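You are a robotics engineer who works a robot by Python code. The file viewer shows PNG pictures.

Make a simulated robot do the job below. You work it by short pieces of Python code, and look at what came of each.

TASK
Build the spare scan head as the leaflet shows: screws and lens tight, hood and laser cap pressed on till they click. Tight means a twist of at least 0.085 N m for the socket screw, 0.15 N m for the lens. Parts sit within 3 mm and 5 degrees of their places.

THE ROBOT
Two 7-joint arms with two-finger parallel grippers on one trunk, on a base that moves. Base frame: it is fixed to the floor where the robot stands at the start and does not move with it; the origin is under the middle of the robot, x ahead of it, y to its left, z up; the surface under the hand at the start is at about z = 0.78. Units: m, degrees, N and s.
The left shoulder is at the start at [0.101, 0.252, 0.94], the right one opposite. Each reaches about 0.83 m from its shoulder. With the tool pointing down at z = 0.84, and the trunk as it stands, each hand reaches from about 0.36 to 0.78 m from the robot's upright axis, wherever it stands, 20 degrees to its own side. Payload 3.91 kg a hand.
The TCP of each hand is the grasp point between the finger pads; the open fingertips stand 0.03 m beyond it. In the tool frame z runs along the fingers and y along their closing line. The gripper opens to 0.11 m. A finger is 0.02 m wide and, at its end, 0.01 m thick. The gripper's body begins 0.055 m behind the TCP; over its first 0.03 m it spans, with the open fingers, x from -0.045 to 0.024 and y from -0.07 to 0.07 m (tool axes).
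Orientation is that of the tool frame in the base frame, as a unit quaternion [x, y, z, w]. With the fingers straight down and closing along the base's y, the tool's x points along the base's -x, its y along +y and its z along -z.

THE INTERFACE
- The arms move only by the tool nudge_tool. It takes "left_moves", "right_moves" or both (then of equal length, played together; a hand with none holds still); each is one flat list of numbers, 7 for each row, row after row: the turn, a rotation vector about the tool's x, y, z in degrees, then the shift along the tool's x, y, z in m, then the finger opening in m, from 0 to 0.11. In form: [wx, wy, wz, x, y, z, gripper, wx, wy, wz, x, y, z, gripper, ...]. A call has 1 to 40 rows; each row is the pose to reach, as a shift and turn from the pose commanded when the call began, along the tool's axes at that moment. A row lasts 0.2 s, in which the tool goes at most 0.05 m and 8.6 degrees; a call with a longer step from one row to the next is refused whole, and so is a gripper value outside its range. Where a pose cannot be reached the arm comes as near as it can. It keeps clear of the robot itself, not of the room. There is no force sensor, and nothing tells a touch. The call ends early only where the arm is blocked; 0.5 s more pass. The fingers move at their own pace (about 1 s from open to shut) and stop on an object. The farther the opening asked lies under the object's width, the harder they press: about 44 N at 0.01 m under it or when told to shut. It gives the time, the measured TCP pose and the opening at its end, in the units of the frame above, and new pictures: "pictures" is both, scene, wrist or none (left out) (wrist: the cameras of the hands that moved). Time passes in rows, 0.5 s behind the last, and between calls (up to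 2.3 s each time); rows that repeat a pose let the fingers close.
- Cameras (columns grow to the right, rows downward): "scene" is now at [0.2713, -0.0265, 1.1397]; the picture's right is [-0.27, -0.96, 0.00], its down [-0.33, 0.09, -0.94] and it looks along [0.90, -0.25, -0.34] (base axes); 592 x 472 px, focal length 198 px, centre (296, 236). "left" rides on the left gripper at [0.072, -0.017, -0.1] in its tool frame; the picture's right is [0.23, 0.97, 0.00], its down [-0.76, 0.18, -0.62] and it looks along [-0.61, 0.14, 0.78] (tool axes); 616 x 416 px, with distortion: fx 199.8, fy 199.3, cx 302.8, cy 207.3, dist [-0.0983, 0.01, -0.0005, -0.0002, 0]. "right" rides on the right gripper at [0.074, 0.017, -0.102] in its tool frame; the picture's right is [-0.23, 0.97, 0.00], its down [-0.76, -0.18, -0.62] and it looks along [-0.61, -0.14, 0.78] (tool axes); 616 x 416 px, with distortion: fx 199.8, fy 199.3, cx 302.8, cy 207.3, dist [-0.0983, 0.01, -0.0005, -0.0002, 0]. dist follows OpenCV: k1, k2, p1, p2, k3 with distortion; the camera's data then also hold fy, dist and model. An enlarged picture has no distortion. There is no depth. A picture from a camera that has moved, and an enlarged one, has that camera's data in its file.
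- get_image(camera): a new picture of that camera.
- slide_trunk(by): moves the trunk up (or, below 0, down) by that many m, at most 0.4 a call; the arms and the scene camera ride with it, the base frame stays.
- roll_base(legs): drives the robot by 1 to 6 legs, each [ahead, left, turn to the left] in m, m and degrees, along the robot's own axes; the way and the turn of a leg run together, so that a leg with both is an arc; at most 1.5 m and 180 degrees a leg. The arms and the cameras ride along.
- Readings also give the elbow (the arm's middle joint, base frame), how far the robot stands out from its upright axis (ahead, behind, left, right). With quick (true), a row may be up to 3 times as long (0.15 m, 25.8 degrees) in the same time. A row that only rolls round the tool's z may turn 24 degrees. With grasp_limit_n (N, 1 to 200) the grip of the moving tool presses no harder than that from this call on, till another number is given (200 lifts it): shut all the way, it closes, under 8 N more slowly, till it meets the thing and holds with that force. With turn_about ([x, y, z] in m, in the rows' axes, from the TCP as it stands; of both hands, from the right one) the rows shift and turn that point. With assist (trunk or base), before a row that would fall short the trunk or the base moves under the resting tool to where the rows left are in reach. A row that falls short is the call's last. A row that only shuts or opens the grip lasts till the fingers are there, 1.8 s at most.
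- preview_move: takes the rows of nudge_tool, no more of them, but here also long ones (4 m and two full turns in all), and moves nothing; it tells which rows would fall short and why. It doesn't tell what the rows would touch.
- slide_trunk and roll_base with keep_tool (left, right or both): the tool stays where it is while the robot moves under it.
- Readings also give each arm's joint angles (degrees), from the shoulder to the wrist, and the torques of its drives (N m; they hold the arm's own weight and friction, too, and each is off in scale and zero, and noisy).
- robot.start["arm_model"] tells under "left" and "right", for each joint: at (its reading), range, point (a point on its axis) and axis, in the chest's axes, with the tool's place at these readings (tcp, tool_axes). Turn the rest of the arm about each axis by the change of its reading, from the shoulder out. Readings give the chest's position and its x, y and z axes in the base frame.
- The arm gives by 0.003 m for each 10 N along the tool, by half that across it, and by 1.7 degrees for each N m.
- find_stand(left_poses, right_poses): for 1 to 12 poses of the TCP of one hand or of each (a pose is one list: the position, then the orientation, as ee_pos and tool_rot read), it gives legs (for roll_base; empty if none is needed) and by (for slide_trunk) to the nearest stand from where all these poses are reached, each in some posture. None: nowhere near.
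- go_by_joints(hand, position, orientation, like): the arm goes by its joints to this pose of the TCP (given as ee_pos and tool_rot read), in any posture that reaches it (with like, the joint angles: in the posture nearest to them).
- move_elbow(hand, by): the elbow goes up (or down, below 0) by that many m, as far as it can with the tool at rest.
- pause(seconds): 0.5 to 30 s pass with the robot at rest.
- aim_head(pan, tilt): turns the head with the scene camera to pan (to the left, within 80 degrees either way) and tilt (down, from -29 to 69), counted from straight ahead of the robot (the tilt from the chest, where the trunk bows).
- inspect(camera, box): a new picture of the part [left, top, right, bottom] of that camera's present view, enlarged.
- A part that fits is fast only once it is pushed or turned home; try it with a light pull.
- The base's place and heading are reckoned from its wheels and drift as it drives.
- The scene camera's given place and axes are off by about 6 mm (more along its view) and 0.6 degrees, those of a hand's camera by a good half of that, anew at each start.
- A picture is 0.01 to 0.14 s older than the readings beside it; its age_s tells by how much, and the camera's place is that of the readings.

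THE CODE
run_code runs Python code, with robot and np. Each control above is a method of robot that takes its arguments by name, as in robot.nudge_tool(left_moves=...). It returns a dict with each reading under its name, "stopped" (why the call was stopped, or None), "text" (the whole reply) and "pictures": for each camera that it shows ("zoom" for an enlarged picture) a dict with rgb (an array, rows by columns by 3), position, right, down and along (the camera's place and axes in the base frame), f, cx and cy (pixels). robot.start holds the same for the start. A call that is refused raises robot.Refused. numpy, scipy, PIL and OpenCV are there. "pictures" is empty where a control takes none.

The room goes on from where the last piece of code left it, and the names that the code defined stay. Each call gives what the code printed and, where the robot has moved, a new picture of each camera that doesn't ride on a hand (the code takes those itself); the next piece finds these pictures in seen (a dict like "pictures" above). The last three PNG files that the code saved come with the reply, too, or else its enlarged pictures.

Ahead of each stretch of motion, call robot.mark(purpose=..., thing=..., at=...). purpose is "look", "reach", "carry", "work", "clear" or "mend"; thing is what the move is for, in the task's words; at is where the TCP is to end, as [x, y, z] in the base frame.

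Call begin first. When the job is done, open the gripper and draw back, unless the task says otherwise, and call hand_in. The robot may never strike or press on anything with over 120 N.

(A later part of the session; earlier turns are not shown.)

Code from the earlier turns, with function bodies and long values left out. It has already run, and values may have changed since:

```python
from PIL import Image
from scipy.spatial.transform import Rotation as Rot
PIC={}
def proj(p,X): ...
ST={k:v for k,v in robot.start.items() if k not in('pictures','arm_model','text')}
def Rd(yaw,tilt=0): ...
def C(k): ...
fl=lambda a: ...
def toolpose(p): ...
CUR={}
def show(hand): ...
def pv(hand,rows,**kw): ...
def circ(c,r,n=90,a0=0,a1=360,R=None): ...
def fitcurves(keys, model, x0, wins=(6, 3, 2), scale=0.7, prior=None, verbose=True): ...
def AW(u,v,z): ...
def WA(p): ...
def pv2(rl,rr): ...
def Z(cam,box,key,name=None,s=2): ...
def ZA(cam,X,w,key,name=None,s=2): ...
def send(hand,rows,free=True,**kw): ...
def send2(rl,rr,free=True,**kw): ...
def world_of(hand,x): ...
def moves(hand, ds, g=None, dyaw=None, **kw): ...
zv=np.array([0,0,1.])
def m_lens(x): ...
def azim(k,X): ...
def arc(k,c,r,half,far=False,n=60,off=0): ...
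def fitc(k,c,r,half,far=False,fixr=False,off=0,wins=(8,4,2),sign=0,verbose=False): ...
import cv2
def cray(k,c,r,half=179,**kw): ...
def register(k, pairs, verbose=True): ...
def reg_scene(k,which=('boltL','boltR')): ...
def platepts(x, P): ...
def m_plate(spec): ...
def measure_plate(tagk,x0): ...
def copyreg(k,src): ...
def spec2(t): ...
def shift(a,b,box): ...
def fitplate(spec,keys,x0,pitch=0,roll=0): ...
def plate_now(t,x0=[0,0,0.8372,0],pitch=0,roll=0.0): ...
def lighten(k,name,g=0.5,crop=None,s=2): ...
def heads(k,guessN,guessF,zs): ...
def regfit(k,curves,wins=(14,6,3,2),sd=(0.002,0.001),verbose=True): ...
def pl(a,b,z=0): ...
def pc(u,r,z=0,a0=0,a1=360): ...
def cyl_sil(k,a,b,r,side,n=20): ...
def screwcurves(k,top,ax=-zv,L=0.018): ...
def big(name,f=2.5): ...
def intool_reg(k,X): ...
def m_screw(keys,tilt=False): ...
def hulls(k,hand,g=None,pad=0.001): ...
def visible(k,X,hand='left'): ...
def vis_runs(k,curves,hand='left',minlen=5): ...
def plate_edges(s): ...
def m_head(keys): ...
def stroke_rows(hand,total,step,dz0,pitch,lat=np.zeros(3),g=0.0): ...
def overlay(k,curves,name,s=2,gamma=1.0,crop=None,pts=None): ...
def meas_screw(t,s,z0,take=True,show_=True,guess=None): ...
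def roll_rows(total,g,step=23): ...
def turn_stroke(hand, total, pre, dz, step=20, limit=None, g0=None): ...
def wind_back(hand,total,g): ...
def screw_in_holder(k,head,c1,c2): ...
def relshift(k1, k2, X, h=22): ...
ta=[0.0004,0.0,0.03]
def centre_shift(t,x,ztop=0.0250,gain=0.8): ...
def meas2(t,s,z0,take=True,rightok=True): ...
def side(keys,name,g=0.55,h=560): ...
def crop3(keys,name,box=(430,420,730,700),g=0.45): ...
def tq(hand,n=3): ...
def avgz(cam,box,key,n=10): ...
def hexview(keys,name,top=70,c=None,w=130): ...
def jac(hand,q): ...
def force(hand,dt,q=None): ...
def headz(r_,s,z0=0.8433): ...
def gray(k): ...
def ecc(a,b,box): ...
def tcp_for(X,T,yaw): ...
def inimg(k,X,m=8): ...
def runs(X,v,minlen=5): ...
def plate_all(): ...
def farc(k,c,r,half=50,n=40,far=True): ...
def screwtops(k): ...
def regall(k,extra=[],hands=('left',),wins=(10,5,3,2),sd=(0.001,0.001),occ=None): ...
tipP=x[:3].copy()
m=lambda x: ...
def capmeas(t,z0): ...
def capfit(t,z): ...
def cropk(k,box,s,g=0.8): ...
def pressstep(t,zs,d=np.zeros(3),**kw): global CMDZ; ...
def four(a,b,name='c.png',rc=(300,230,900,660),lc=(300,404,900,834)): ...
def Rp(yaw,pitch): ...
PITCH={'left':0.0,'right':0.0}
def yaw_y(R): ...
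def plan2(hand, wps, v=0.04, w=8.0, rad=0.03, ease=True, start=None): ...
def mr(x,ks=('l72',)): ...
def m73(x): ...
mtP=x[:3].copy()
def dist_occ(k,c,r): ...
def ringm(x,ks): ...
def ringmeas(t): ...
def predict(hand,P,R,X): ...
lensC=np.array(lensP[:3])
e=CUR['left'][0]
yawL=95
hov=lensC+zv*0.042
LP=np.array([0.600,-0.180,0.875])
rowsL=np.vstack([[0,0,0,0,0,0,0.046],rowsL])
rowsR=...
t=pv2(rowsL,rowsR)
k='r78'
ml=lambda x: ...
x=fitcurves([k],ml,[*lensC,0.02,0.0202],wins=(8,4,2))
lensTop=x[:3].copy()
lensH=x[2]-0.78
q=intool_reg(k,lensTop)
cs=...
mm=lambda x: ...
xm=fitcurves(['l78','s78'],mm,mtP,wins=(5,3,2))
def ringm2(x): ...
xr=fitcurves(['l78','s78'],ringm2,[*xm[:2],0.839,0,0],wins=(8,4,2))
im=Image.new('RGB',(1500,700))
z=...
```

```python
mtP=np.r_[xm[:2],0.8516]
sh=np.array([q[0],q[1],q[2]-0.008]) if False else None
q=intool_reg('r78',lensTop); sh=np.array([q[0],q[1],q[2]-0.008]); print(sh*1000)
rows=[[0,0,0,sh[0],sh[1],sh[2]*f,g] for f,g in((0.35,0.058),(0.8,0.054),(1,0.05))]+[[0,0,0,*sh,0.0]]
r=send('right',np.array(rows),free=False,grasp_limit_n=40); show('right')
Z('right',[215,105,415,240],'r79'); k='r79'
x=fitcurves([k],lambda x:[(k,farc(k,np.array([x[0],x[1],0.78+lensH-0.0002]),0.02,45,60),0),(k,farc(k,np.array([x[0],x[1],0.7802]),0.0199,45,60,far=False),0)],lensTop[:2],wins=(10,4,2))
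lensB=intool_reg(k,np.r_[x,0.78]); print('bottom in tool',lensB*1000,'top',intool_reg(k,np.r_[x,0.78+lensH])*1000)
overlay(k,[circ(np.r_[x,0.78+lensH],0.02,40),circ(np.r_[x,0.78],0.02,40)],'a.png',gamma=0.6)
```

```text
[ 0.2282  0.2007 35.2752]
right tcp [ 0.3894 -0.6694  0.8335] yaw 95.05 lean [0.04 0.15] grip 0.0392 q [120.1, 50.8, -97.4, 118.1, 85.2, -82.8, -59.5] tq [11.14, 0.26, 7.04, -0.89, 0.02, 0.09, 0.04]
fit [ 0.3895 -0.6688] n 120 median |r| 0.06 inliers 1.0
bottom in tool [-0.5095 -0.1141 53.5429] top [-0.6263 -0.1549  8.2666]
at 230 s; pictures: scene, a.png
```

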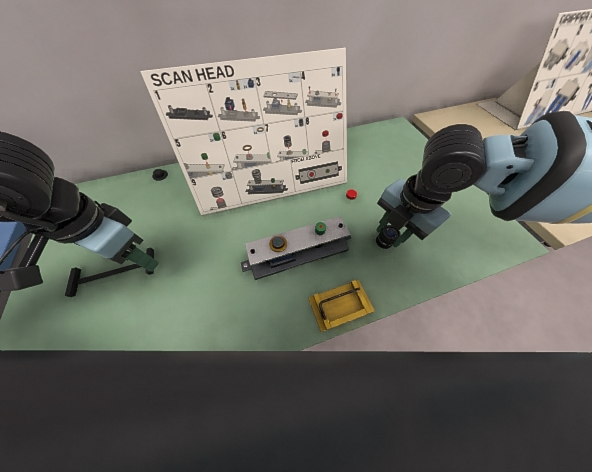

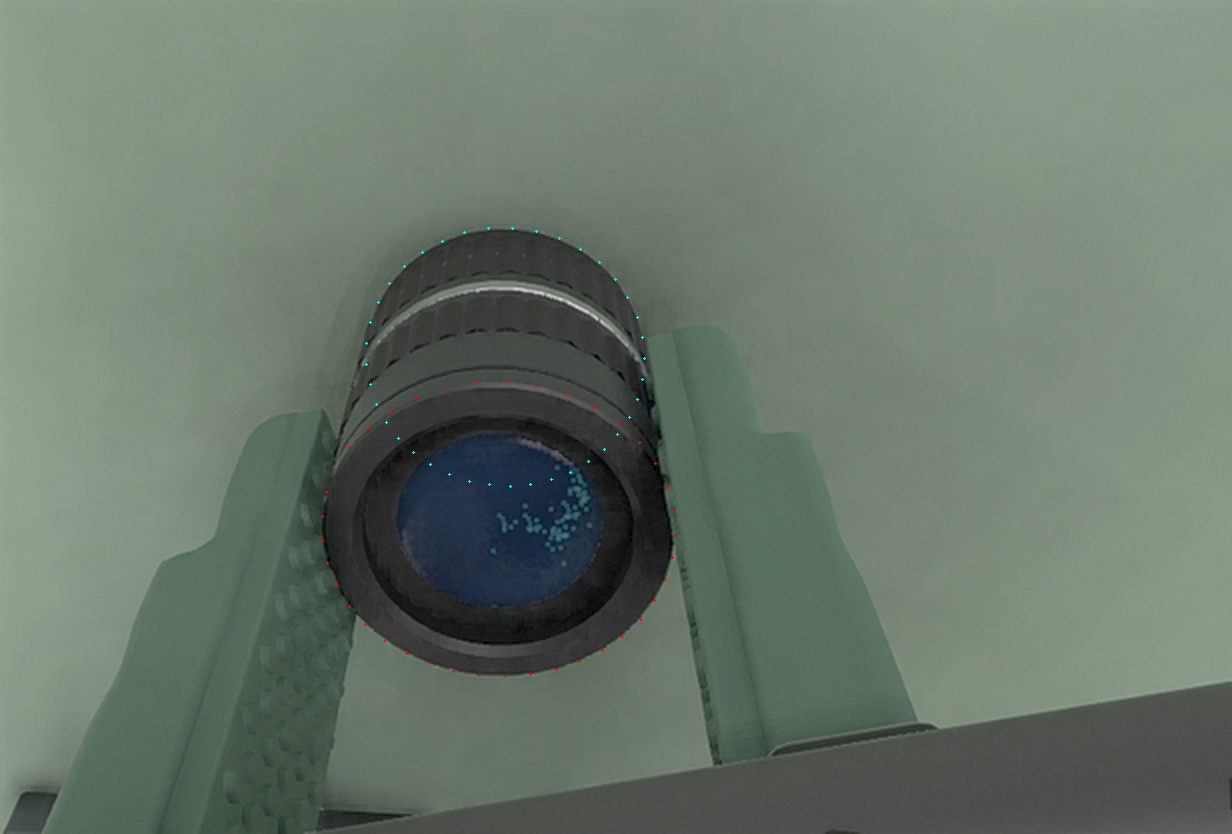

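```python
e=CUR['right'][0]; yawS=226
tg=mtP+zv*0.005-Rd(yawS).apply(lensB)
rows=plan2('right',[(np.r_[e[:2],0.935]+[0.003,0.008,0],yawL+28,None,None,0.03),(np.r_[tg[:2],0.935],yawS-8,None,None),(tg,yawS,None,None,0.012)],rad=0.03,w=8.4)
t=pv('right',rows); print(len(rows),t)
if 'every row' in t:
    robot.mark(purpose='carry',thing='lens',at=fl(tg-zv*0.008))
    r=send('right',rows); show('right'); print(ST["right joints allow a turn about the tool's z of"])
    Z('right',[215,85,415,220],'r80'); ZA('left',mtP+zv*0.012,100,'l80'); ZA('scene',mtP+zv*0.01,80,'s80')
    cb=world_of('right',lensB)
    for k,n in (('r80','a.png'),('l80','b.png'),('s80','c.png')): overlay(k,[circ(mtP,0.0124,30),circ(cb,0.02,40),circ(cb+zv*lensH,0.02,40)],n,gamma=0.6)
```

```text
18 every row is in reach
right tcp [ 0.4935 -0.4322  0.9092] yaw -133.90 lean [0.23 0.25] grip 0.0392 q [124.4, 8.7, -88.8, 103.5, 93.1, -90.7, -163.4] tq [12.65, 0.8, 7.89, -1.23, -0.01, 0.29, 0.09]
[340.0, 0.0]
at 234 s; pictures: scene, a.png, b.png, c.png
```

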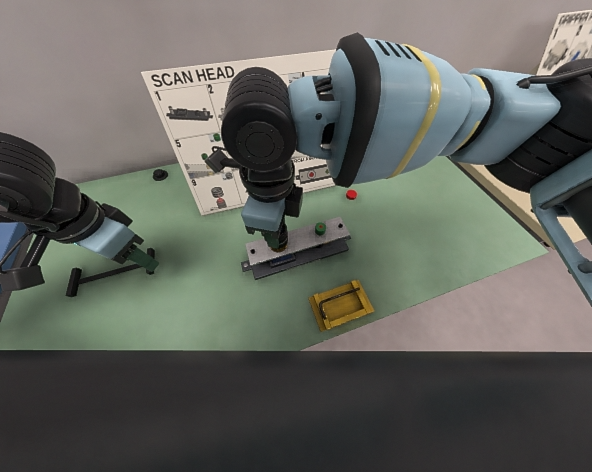

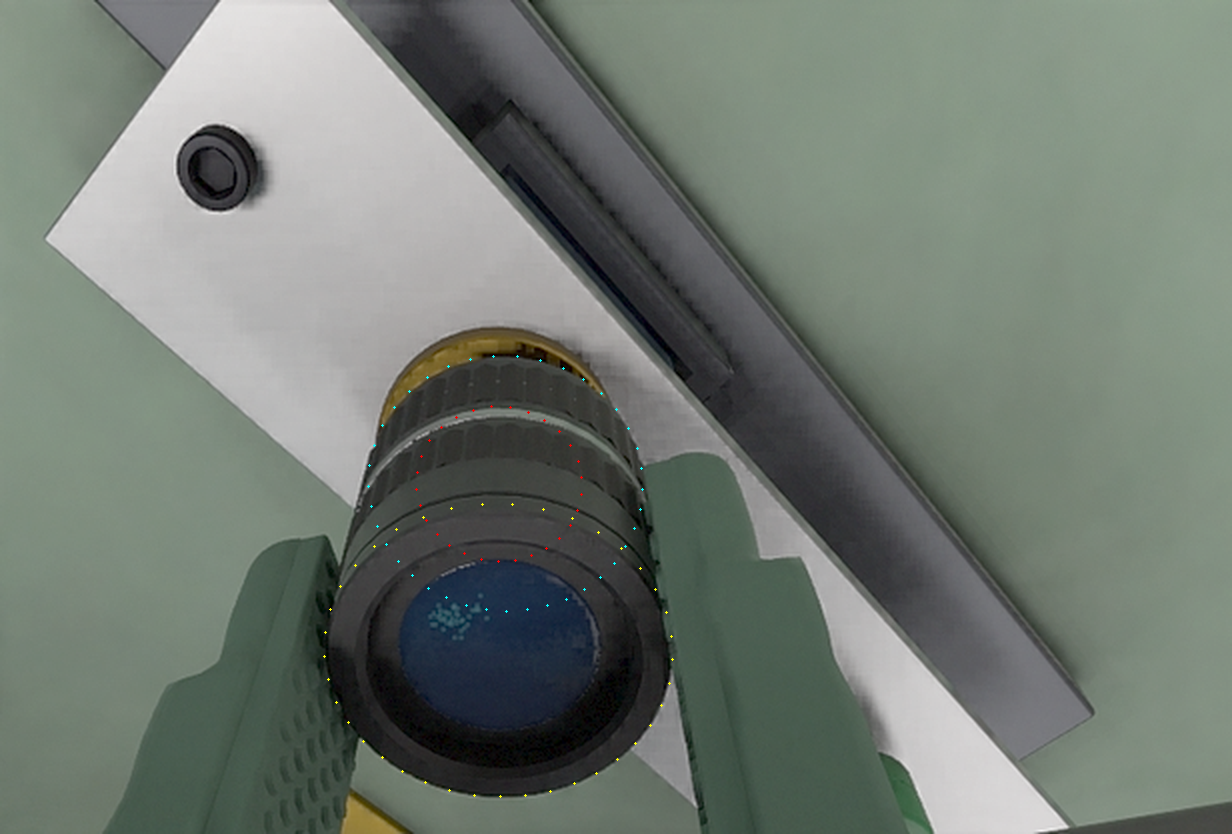

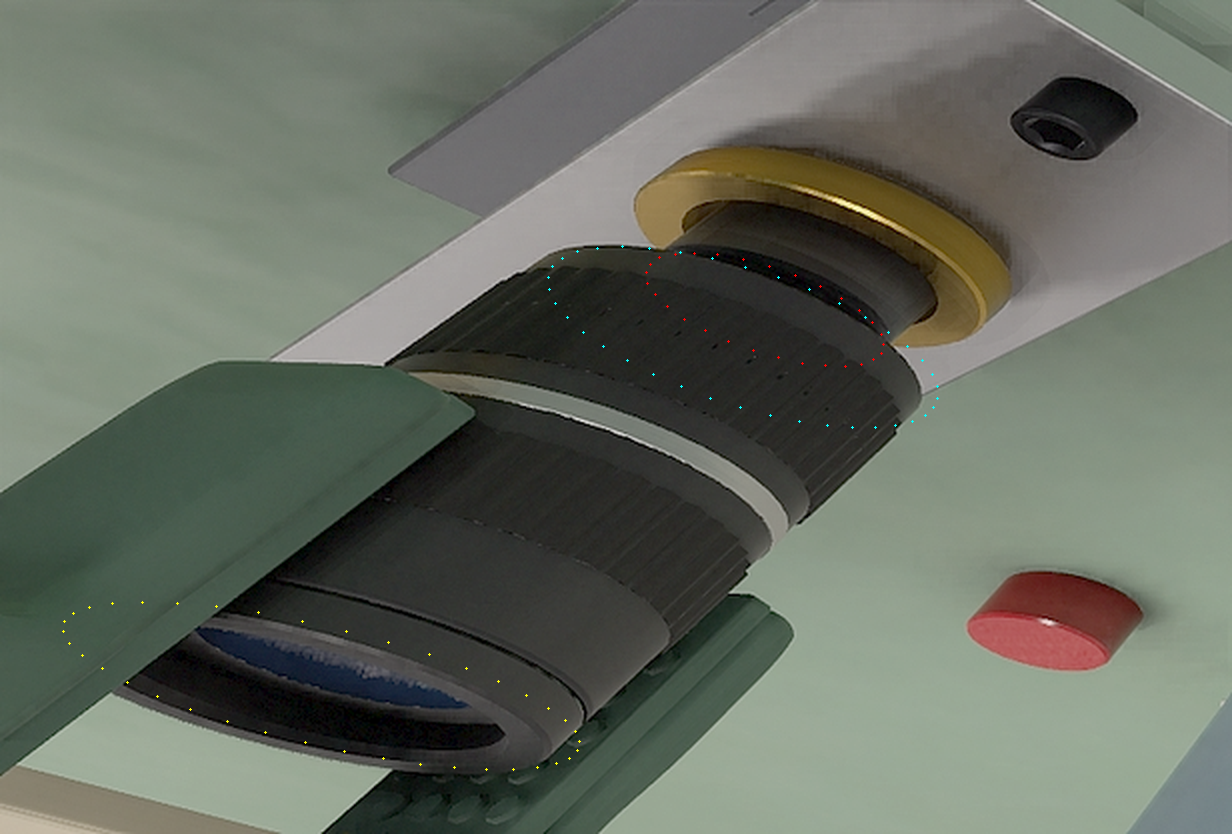

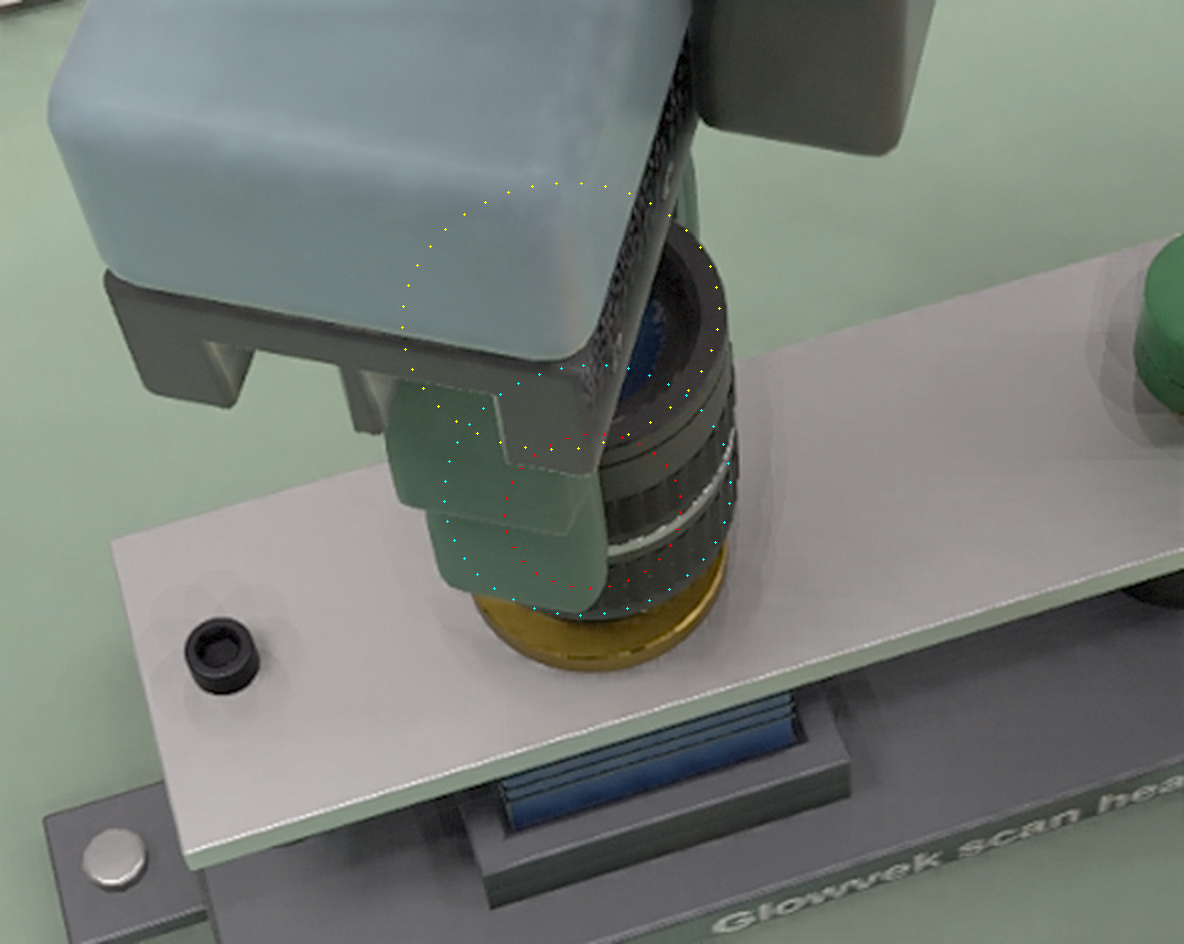

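```python
def cyl_occ(k,c,r,z0,z1):
    H=cv2.convexHull(np.vstack([proj(C(k),circ(np.r_[c[:2],z],r,40)) for z in(z0,z1)]).astype(np.float32))
    return lambda X:np.array([cv2.pointPolygonTest(H,(float(u),float(v)),False)<0 for u,v in proj(C(k),X)])
ringC=xr[:3].copy()
def regmount(k,zl,hands=('right',),wins=(8,4,2),ring=True,r=0.0215):
    o1=cyl_occ(k,mtP,r,zl-0.001,zl+0.05); o2=cyl_occ(k,tipP,0.014,0.8372,0.863); o3=cyl_occ(k,mtP,0.0205,0.8372,0.846)
    cs=[]
    for X in plate_all()+screwtops(k):
        v=inimg(k,X)&o1(X)&o2(X)&o3(X)
        for h in hands: v&=visible(k,X,h)
        cs+=runs(X,v)
    if ring:
        X=farc(k,ringC+zv*0.0002,0.0188,60,50,far=False); v=inimg(k,X)&o1(X)
        for h in hands: v&=visible(k,X,h)
        cs+=runs(X,v)
    regfit(k,cs,wins=wins,sd=(0.002,0.001),verbose=False); return cs
def lenscurves(k,b,hands=('right',)):
    out=[]
    for X in [farc(k,b+zv*0.0002,0.0199,70,70,far=False),farc(k,b+zv*(lensH-0.0002),0.02,50,60)]:
        out.append(X)
    return out
def lensmeas(t,take=True,b0=None,cams='rls'):
    if take:
        if 'r' in cams: Z('right',[215,85,415,220],'r'+t)
        ZA('left',mtP+zv*0.012,100,'l'+t)
        if 's' in cams: ZA('scene',mtP+zv*0.01,80,'s'+t)
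    cb=world_of('right',lensB) if b0 is None else b0; ks=[c+t for c in cams]
    copyreg('l'+t,'l78'); CS={k:regmount(k,cb[2],wins=(4,2) if k[0]=='l' else (10,5,2)) for k in ks}
    if 'r' in cams and b0 is None: e,R=toolpose(PIC['r'+t]); cb=e+R.apply(lensB)
    masks={k:[inimg(k,X)&visible(k,X,'right') for X in lenscurves(k,cb)] for k in ks}
    def m(x): return [(k,Y,0) for k in ks for X,v in zip(lenscurves(k,x),masks[k]) for Y in runs(X,v)]
    x=fitcurves(ks,m,cb,wins=(8,4,2)); print('by pose',(cb-mtP)*1000,'fit',(x-mtP)*1000,'gap over ring',round((x[2]-ringC[2]-0.0049)*1000,2))
    im=Image.new('RGB',(600*len(ks),600))
    for i,k in enumerate(ks):
        c=2*proj(C(k),x+zv*0.01)[0]; w=330 if k[0]=='l' else 270
        im.paste(overlay(k,[Y[::2] for q,Y,_ in m(x) if q==k]+[np.vstack(CS[k])[::2]],None,gamma=0.55).crop((int(c[0]-w),int(c[1]-w),int(c[0]+w),int(c[1]+w))).resize((600,600),Image.LANCZOS),(600*i,0))
    im.save('a.png'); return x
xl=lensmeas('80',take=False)
```

```text
fit [ 0.492  -0.4331  0.8557] n 234 median |r| 0.71 inliers 0.53
by pose [ 1.0069 -1.1566  5.825 ] fit [ 0.1244 -1.1795  4.1051] gap over ring 11.16
at 234 s; pictures: a.png
```

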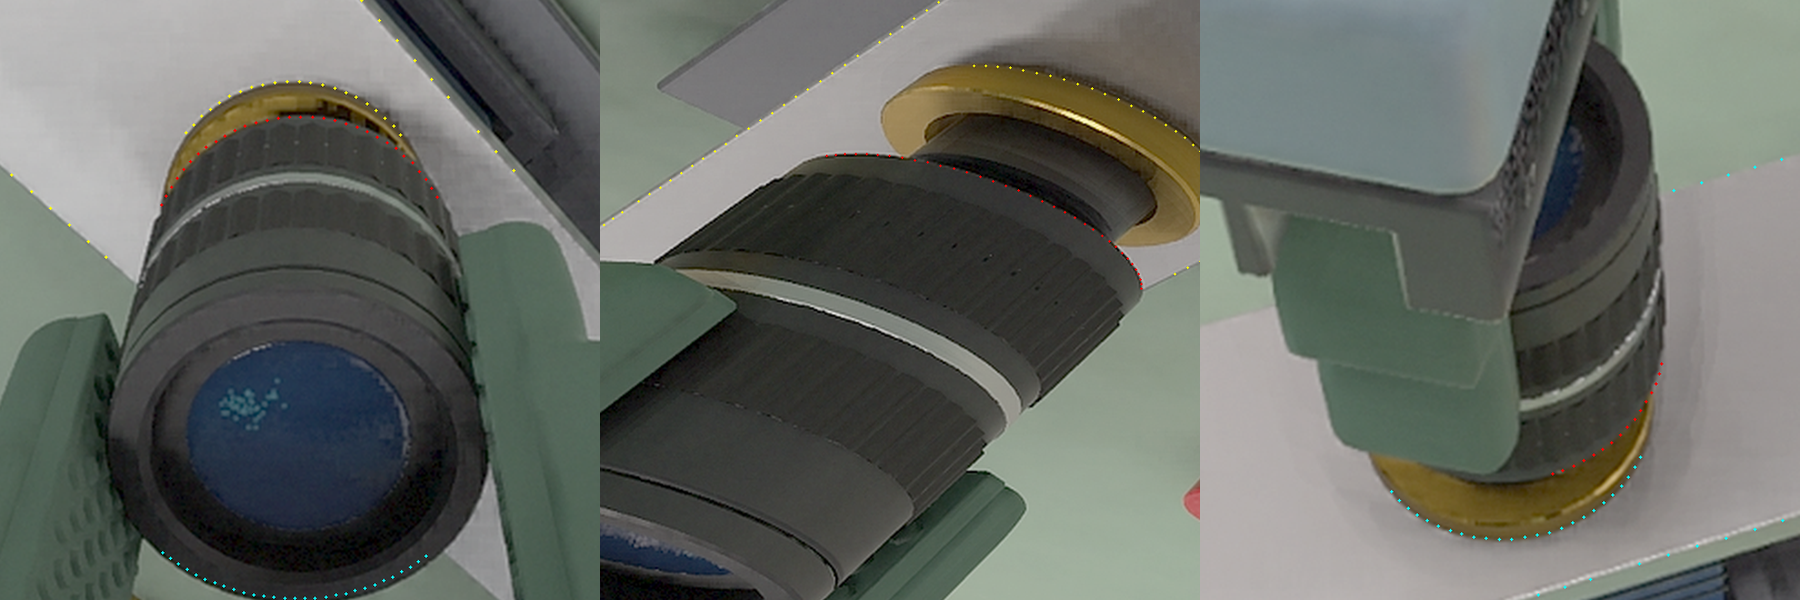

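```python
def lenscurves(k,b,hands=('right',)): return [farc(k,b+zv*0.0002,0.0199,75,70,far=False)]
xl=lensmeas('80',take=False)
for ks in (('r80','l80'),('l80','s80'),('r80','s80')):
    masks={k:[inimg(k,X)&visible(k,X,'right') for X in lenscurves(k,xl)] for k in ks}
    x=fitcurves(ks,lambda x:[(k,Y,0) for k in ks for X,v in zip(lenscurves(k,x),masks[k]) for Y in runs(X,v)],xl,wins=(4,2),verbose=False); print(ks,(x-mtP)*1000)
print(CUR['right'][0],toolpose(PIC['r80'])[0]); R=CUR['right'][1]; print('lens axis lean',np.degrees(R.apply([0.0001/0.045,0,1])[:2]))
```

```text
fit [ 0.4921 -0.4332  0.8556] n 163 median |r| 0.44 inliers 0.82
by pose [ 1.0464 -1.1772  5.9654] fit [ 0.2178 -1.3009  3.9681] gap over ring 11.02
('r80', 'l80') [ 0.2319 -1.3896  3.9254]
('l80', 's80') [ 0.1042 -0.9192  4.1251]
('r80', 's80') [ 0.3725 -1.4961  3.7117]
[ 0.4935 -0.4322  0.9092] [ 0.4931 -0.4331  0.9111]
lens axis lean [0.3178 0.3454]
at 234 s; pictures: a.png
```

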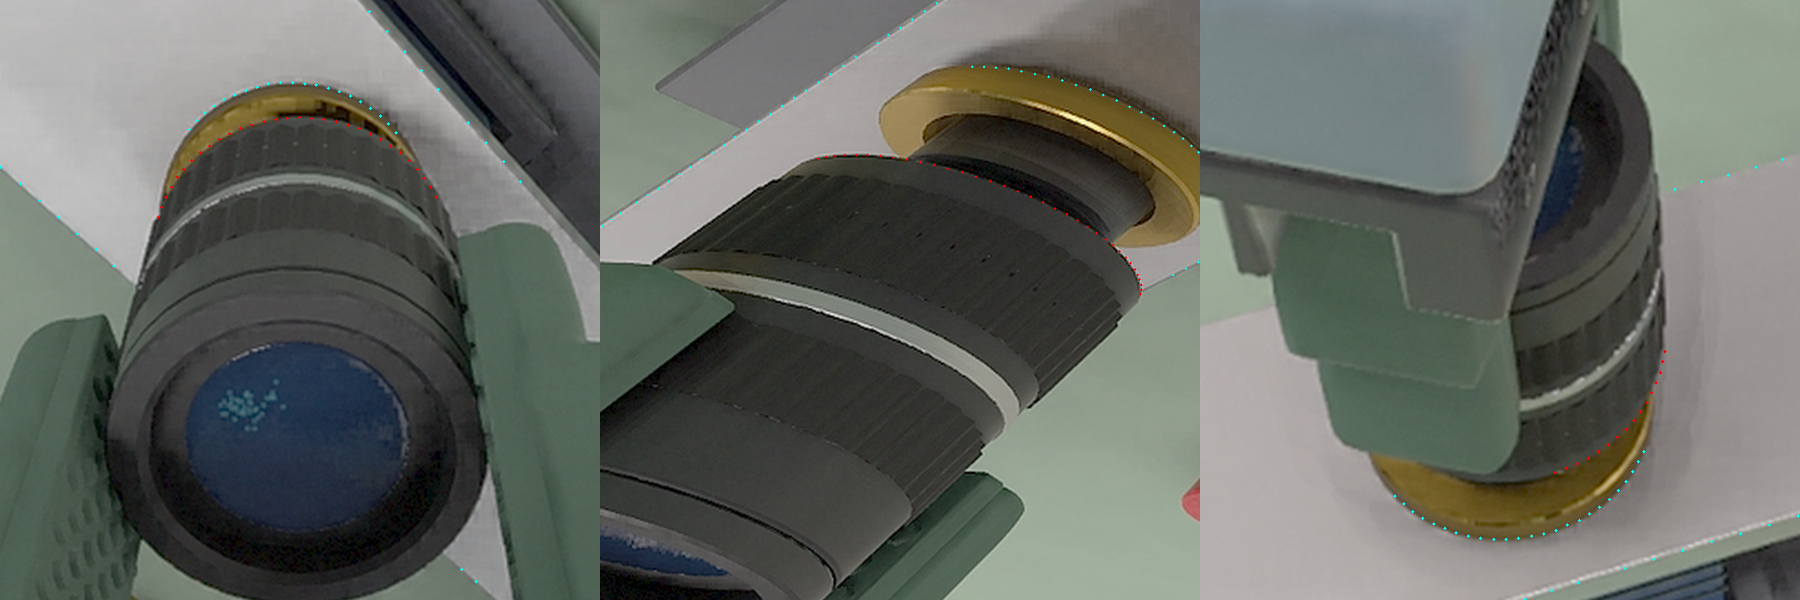

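```python
t1=np.array(ST['right_joint torques']); e1=CUR['right'][0].copy(); z1=xl[2]
d=np.array([-0.0002,0.0012,0])
r=send('right',moves('right',[d-zv*z for z in(0.001,0.003,0.0055,0.0075)]),free=False); show('right'); CMDZ=0.0075
print('moved',(CUR['right'][0]-e1)*1000,'F',force('right',np.array(ST['right_joint torques'])-t1))
xl=lensmeas('81')
```

```text
right tcp [ 0.4928 -0.4296  0.9016] yaw -133.99 lean [0.3  0.15] grip 0.0392 q [123.7, 8.6, -89.3, 103.7, 92.3, -90.2, -163.0] tq [12.59, 0.25, 7.91, -1.78, 0.11, 0.14, 0.01]
moved [-0.7841  2.6308 -7.5625] F [ 0.2177  0.211  -0.1401]
fit [ 0.4914 -0.4319  0.8484] n 164 median |r| 0.35 inliers 0.75
by pose [ 0.5018  0.1346 -0.9549] fit [-0.4593  0.0611 -3.2408] gap over ring 3.81
at 235 s; pictures: scene, a.png
```

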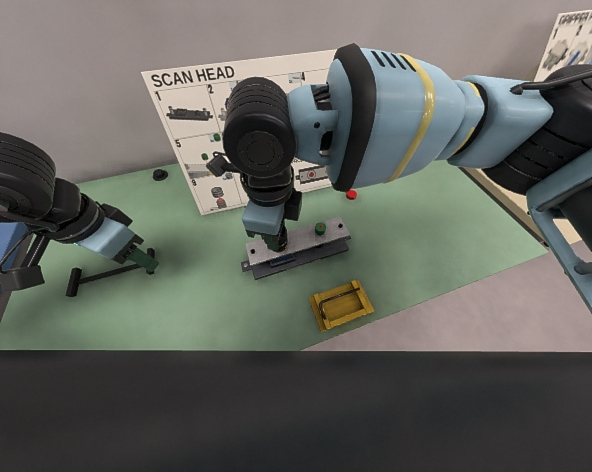

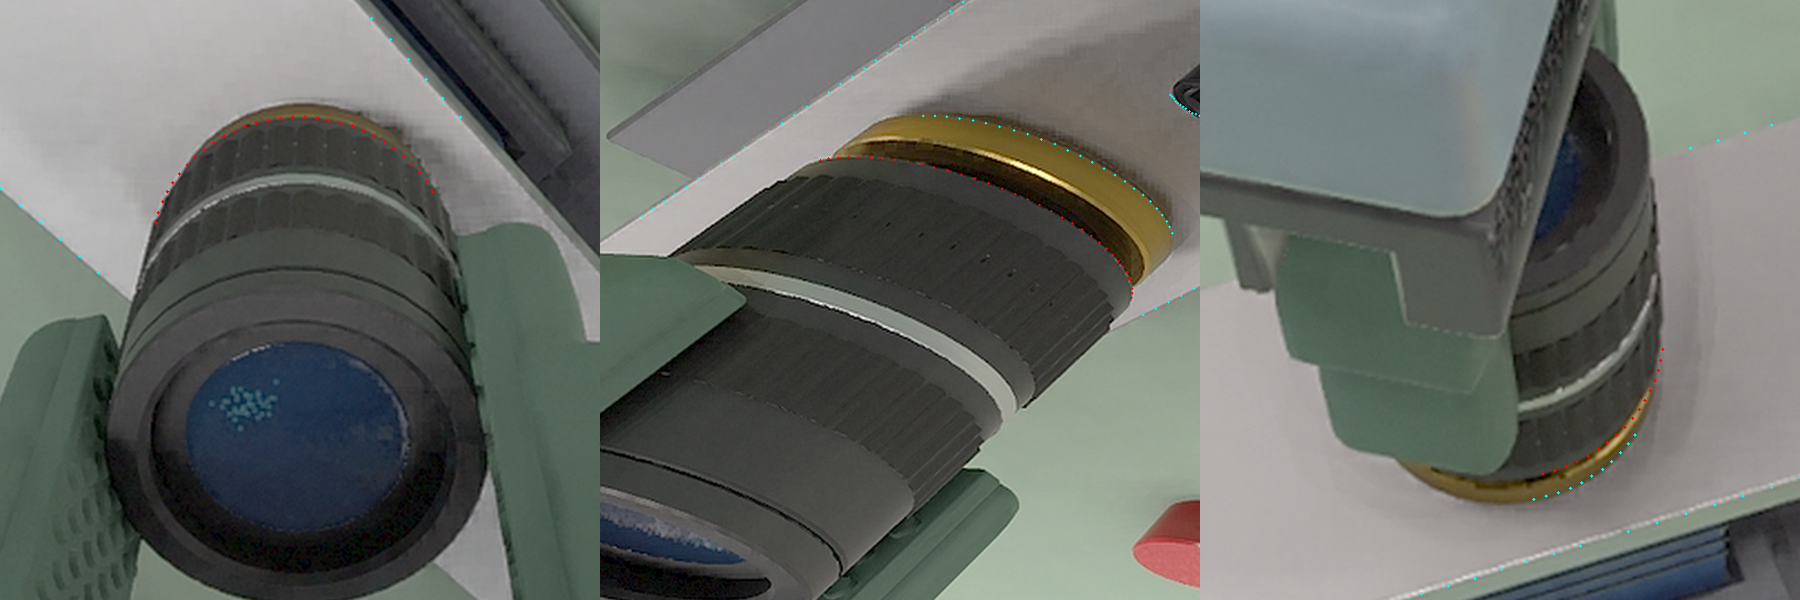

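```python
robot.mark(purpose='work',thing='lens',at=fl(CUR['right'][0]-zv*0.0038))
r=send('right',moves('right',[np.array([0.0003,0,0])-zv*z for z in(0.0012,0.0025)]),free=False); show('right'); CMDZ+=0.0025
print('cmd',CMDZ,'moved',(CUR['right'][0]-e1)*1000,'F',force('right',np.array(ST['right_joint torques'])-t1))
xl=lensmeas('82')
```

```text
right tcp [ 0.4917 -0.4308  0.9009] yaw -133.95 lean [ 0.19 -0.09] grip 0.0392 q [123.6, 8.5, -89.5, 103.6, 92.2, -90.2, -163.1] tq [11.54, 0.86, 7.08, -1.43, 0.09, 0.48, 0.01]
cmd 0.01 moved [-1.8635  1.4593 -8.2935] F [ 0.5022  0.4321 -3.0035]
fit [ 0.4928 -0.4316  0.8507] n 134 median |r| 0.56 inliers 0.61
by pose [ 0.6927  0.0611 -2.262 ] fit [ 0.8886  0.3666 -0.9227] gap over ring 6.13
at 235 s; pictures: scene, a.png
```

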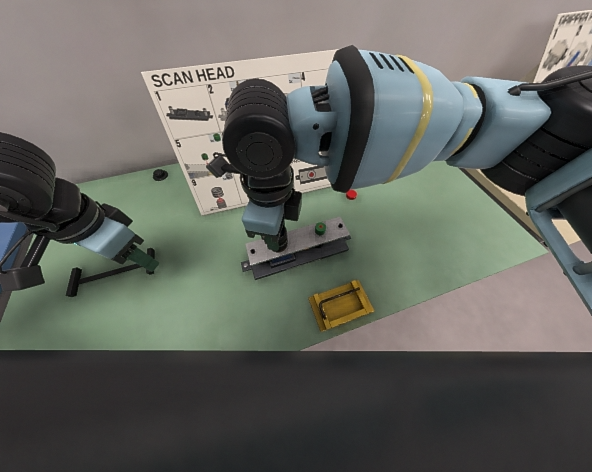

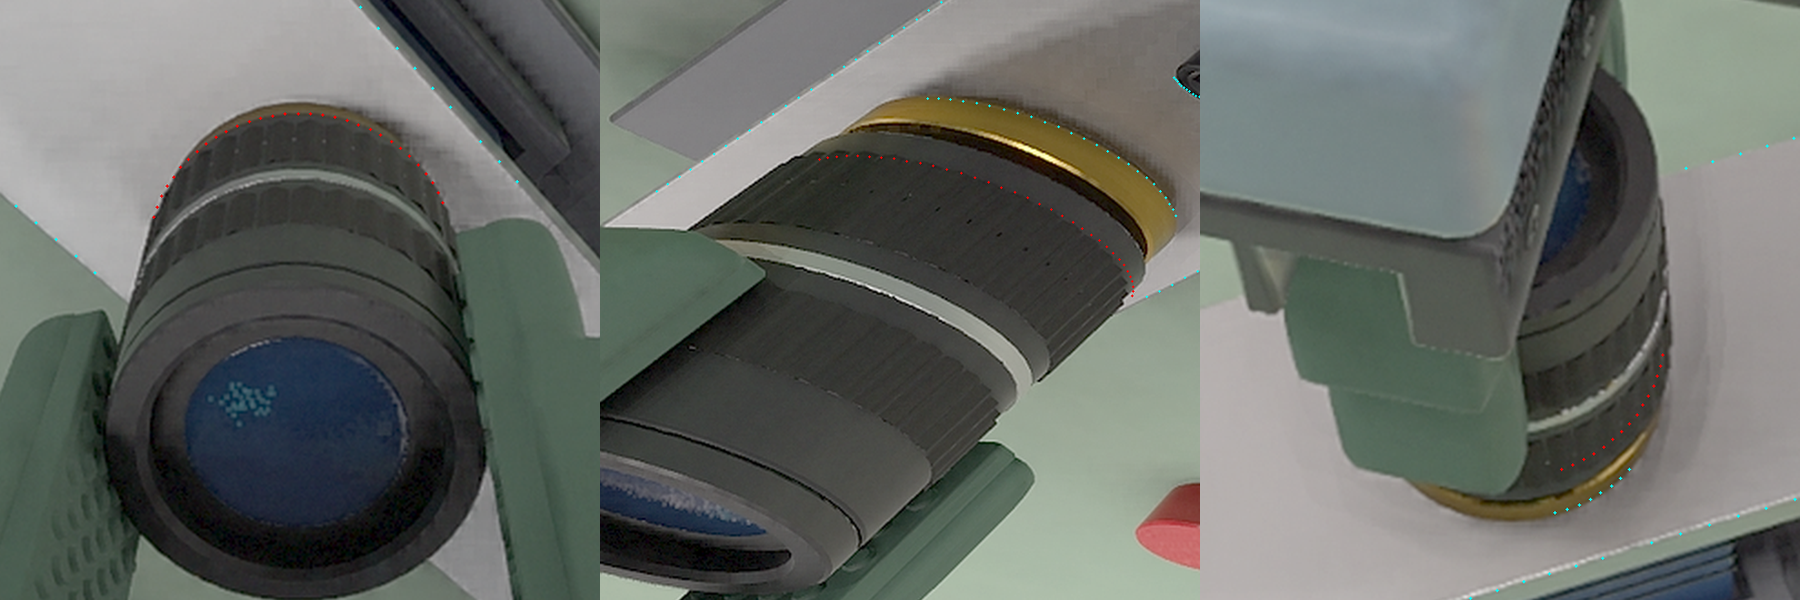

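```python
def lensz(t,z0,take=True):
    k='l'+t
    if take: ZA('left',mtP+zv*0.012,100,k)
    copyreg(k,'l78'); cs=regmount(k,z0,wins=(4,2),ring=False)
    def arc(x):
        X=farc(k,np.r_[mtP[:2],x[0]+0.0002],0.0199,60,70,far=False); return [(k,Y,0) for Y in runs(X,inimg(k,X)&visible(k,X,'right'))]
    def band(x):
        X=farc(k,np.r_[mtP[:2],x[0]],0.0205,25,40,far=False); return [(k,Y,0) for Y in runs(X,inimg(k,X)&visible(k,X,'right'))]
    z=fitcurves([k],arc,[z0],wins=(5,3,2),verbose=False)[0]
    print('lens bottom',round(z*1000,2),'gap over ring',round((z-ringC[2]-0.0049)*1000,2))
    overlay(k,[Y[::2] for _,Y,_ in arc([z])],'a.png',gamma=0.5,crop=(380,60,1100,620)); return z
z=lensz('81',0.8484,False); z=lensz('82',0.8475,False)
rows=stroke_rows('right',180,12,0.0,0.0015)
ta=[-0.0005,-0.0001,0.0]
t=pv('right',rows,turn_about=ta); print(t)
if 'every row' in t:
    r=send('right',rows,free=False,turn_about=ta); show('right'); print('F',force('right',np.array(ST['right_joint torques'])-t1)); z=lensz('83',z-0.0006)
```

```text
lens bottom 848.2 gap over ring 3.65
Traceback (most recent call last):
  File "code159", line 12, in <module>
    z=lensz('81',0.8484,False); z=lensz('82',0.8475,False)
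                                  ~~~~~^^^^^^^^^^^^^^^^^^^
  File "code159", line 9, in lensz
    z=fitcurves([k],arc,[z0],wins=(5,3,2),verbose=False)[0]
      ~~~~~~~~~^^^^^^^^^^^^^^^^^^^^^^^^^^^^^^^^^^^^^^^^^
  File "code31", line 112, in fitcurves
    s=least_squares(f,x,loss='cauchy',f_scale=scale,x_scale='jac'); x=s.x
  File "code31", line 111, in f
    return np.concatenate(res)
           ~~~~~~~~~~~~~~^^^^^
ValueError: need at least one array to concatenate
at 235 s; pictures: a.png
```

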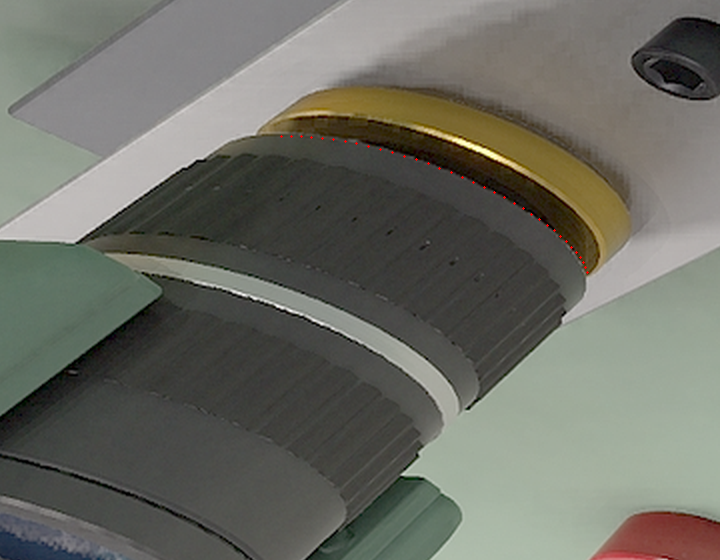

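```python
b80=mtP+np.array([0.00015,-0.0011,0.00405])
k='l80'; p=C(k); a=azim(k,b80); dirn=np.array([np.cos(np.radians(a+20)),np.sin(np.radians(a+20)),0])
zs=np.arange(0.010,0.030,0.0002); uv=proj(p,np.array([b80+dirn*0.0203+zv*z for z in zs]))
g=cv2.remap(PIC[k]['rgb'].astype(np.float32).mean(2),(uv[:,0]-0.5).astype(np.float32)[None],(uv[:,1]-0.5).astype(np.float32)[None],cv2.INTER_LINEAR)[0]
th=(g.max()+np.median(g))/2; on=zs[g>th]; print(on.min(),on.max()); BZ=(on.min()-0.0001,on.max()+0.0001)
def bandz(k,z0,xy=None):
    xy=mtP[:2] if xy is None else xy; p=C(k); a=azim(k,mtP); im=PIC[k]['rgb'].astype(np.float32); G_=im.min(2); out=[]
    for da in np.arange(-50,51,4):
        dirn=np.array([np.cos(np.radians(a+da)),np.sin(np.radians(a+da)),0]); zs=np.mean(BZ)+z0+np.arange(-0.005,0.005,0.00005)
        X=np.array([np.r_[xy,z]+dirn*0.0203 for z in zs]); uv=proj(p,X)
        if not visible(k,X[::20],'right').all(): continue
        g=cv2.remap(G_,(uv[:,0]-0.5).astype(np.float32)[None],(uv[:,1]-0.5).astype(np.float32)[None],cv2.INTER_LINEAR)[0]
        th=(g.max()+np.median(g))/2; on=zs[g>th]
        if 0.001<on.max()-on.min()<0.0035 and g.max()>np.median(g)+15: out.append((da,(on.min()+on.max())/2-np.mean(BZ)))
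    return np.array(out)
def lensz(t,z0,take=True):
    k='l'+t
    if take: ZA('left',mtP+zv*0.012,100,k)
    copyreg(k,'l78'); cs=regmount(k,z0,wins=(4,2),ring=False); o=bandz(k,z0); z=np.median(o[:,1])
    print('n',len(o),'sd',(o[:,1].std()*1000).round(2),'lens bottom',round(z*1000,2),'gap over ring',round((z-ringC[2]-0.0049)*1000,2))
    overlay(k,[farc(k,np.r_[mtP[:2],z+b],0.0203,50,25,far=False) for b in BZ]+[farc(k,np.r_[mtP[:2],z],0.0199,60,25,far=False)],'a.png',gamma=0.5,crop=(380,60,1100,620)); return z
print(np.median(bandz('l80',b80[2],b80[:2])[:,1]),b80[2])
z=lensz('81',0.8484,False); z=lensz('82',0.8475,False)
```

```text
0.019200000000000023 0.02120000000000003
0.8557250000000001 0.85565
n 17 sd 0.14 lens bottom 848.32 gap over ring 3.78
n 17 sd 0.08 lens bottom 846.72 gap over ring 2.18
at 235 s; pictures: a.png
```

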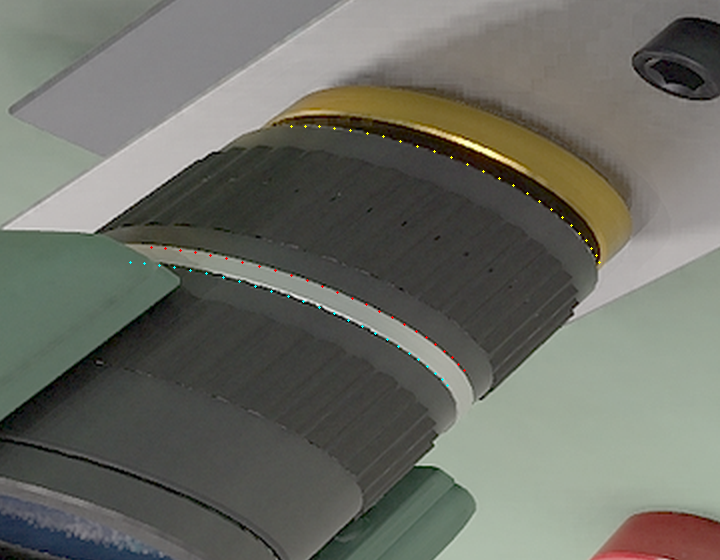

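```python
rows=stroke_rows('right',180,12,0.0003,0.0012)
ta=[-0.0005,-0.0001,0.0]
t=pv('right',rows,turn_about=ta); print(t)
if 'every row' in t:
    r=send('right',rows,free=False,turn_about=ta); show('right'); print('F',force('right',np.array(ST['right_joint torques'])-t1)); z=lensz('83',z-0.0006)
```

```text
every row is in reach
right tcp [ 0.4914 -0.4312  0.9001] yaw 45.92 lean [ 0.13 -0.29] grip 0.0392 q [128.4, 8.4, -93.8, 103.8, 95.6, -85.9, 16.9] tq [11.05, 0.2, 6.88, -1.3, 0.12, 1.06, 0.08]
F [ 1.7579  2.4072 -4.8424]
n 15 sd 0.04 lens bottom 846.1 gap over ring 1.56
at 239 s; pictures: scene, a.png
```

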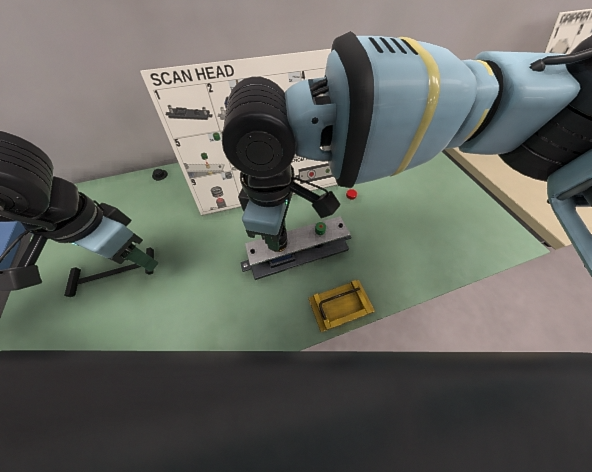

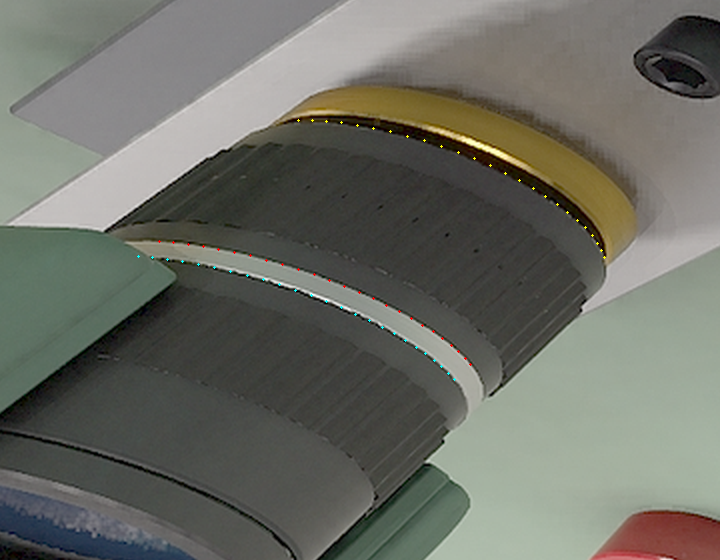

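```python
rows=stroke_rows('right',150,12,0.0,0.0008)
t=pv('right',rows,turn_about=ta); print(t)
if 'every row' in t:
    r=send('right',rows,free=False,turn_about=ta); show('right'); print('F',force('right',np.array(ST['right_joint torques'])-t1)); z=lensz('84',z-0.0004)
```

```text
every row is in reach
right tcp [ 0.4928 -0.4301  0.8998] yaw -104.05 lean [-0.07 -0.03] grip 0.0392 q [134.3, 7.5, -99.5, 103.3, 100.6, -79.7, 165.6] tq [10.79, 0.63, 5.68, -2.27, 0.03, 0.49, 0.1]
F [ 2.3618 -0.3354 -6.8587]
n 22 sd 0.1 lens bottom 845.9 gap over ring 1.36
at 242 s; pictures: scene, a.png
```

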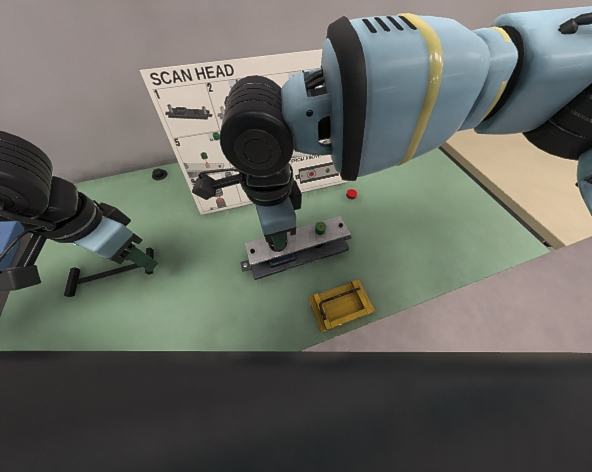

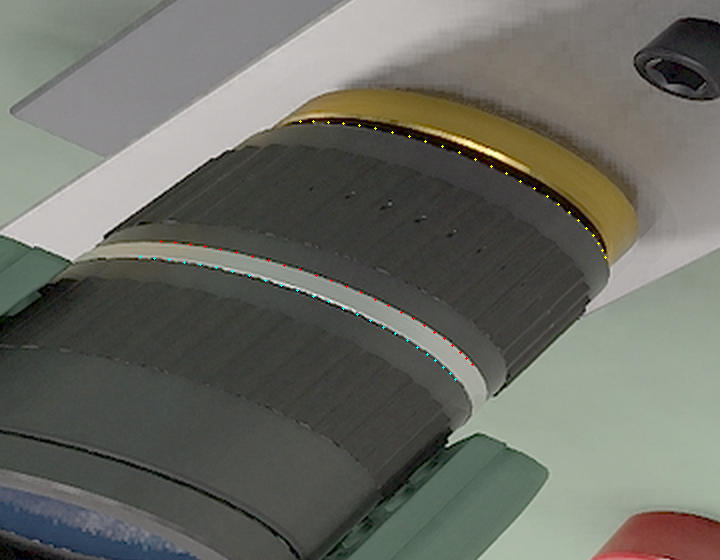

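```python
wind_back('right',330,0.050)
def lens_in_tool(t,z):
    k='r'+t; Z('right',[215,85,415,220],k); e,R=toolpose(PIC[k]); zt=z+lensH
    c0=np.r_[e[:2],zt]
    # radius known: the fit gives the centre and the range
    m=lambda x:[(k,farc(k,x+zv*(-0.0002),0.02,60,70),0),(k,farc(k,x-zv*(lensH-BZ[0]),0.0203,45,50,far=False),0),(k,farc(k,x-zv*(lensH-BZ[1]),0.0203,45,50,far=False),0)]
    x=fitcurves([k],lambda y:m(np.r_[y,zt])[:1],c0[:2],wins=(14,6,2),verbose=False)
    x=fitcurves([k],m,np.r_[x,zt],wins=(3,2),prior=lambda y:[(y[2]-zt)/0.0001])
    q=intool_reg(k,x); print('lens top in tool',q*1000); overlay(k,[c[::2] for _,c,_ in m(x)],'b.png',gamma=0.55,crop=(200,250,850,834)); return q
z=lensz('85',z); q=lens_in_tool('85',z)
```

```text
right tcp [ 0.4925 -0.4304  0.8987] yaw -133.84 lean [0.02 0.05] grip 0.0501 q [123.4, 8.4, -89.8, 103.3, 92.1, -90.0, -163.4] tq [12.52, 0.63, 7.6, -1.38, -0.02, 0.13, 0.06]
n 21 sd 0.08 lens bottom 845.9 gap over ring 1.36
fit [ 0.4922 -0.4311  0.892 ] n 171 median |r| 0.21 inliers 0.9
lens top in tool [-0.7497  0.2647  6.6717]
at 246 s; pictures: scene, a.png, b.png
```

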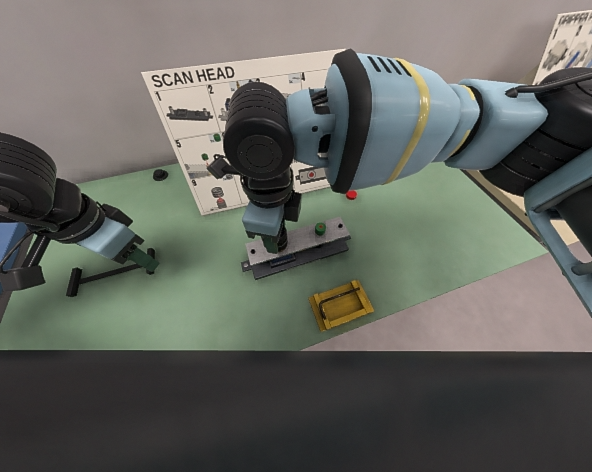

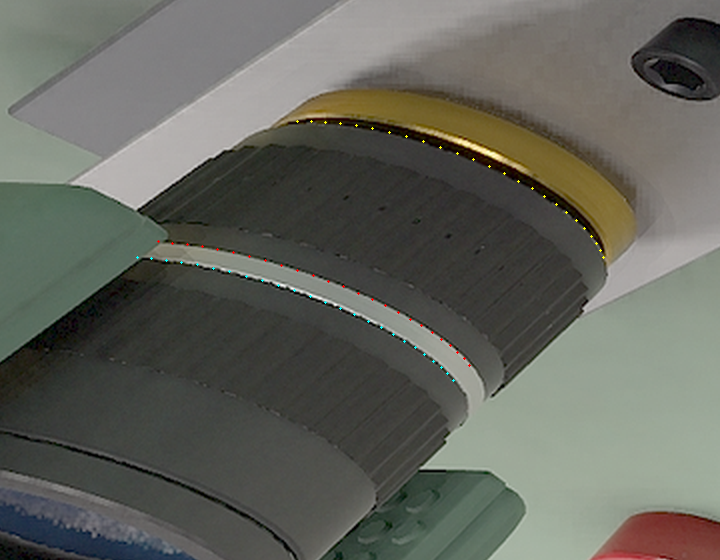

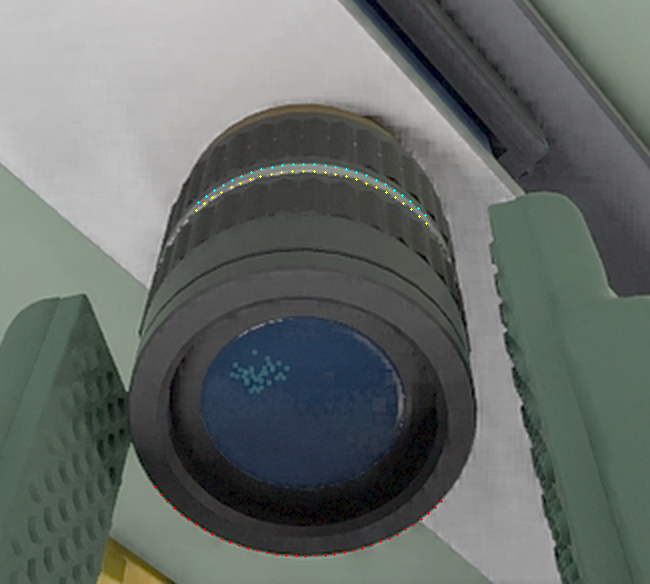

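```python
pre=np.array([q[0]*0.8,(q[1]+0.0001)*0.8,0])
r=turn_stroke('right',330,pre,0.0008,step=20,limit=18); print('F',force('right',np.array(ST['right_joint torques'])-t1)); z=lensz('86',z-0.0008)
```

```text
right tcp [ 0.4927 -0.4311  0.8977] yaw -104.05 lean [ 0.15 -0.06] grip 0.0394 q [133.9, 7.7, -99.7, 103.6, 100.0, -79.5, 165.8] tq [12.12, 1.88, 7.52, -2.08, 0.1, 0.45, 0.11]
F [ 1.2842 -0.8406 -1.3265]
n 25 sd 0.09 lens bottom 845.22 gap over ring 0.68
at 251 s; pictures: scene, a.png
```

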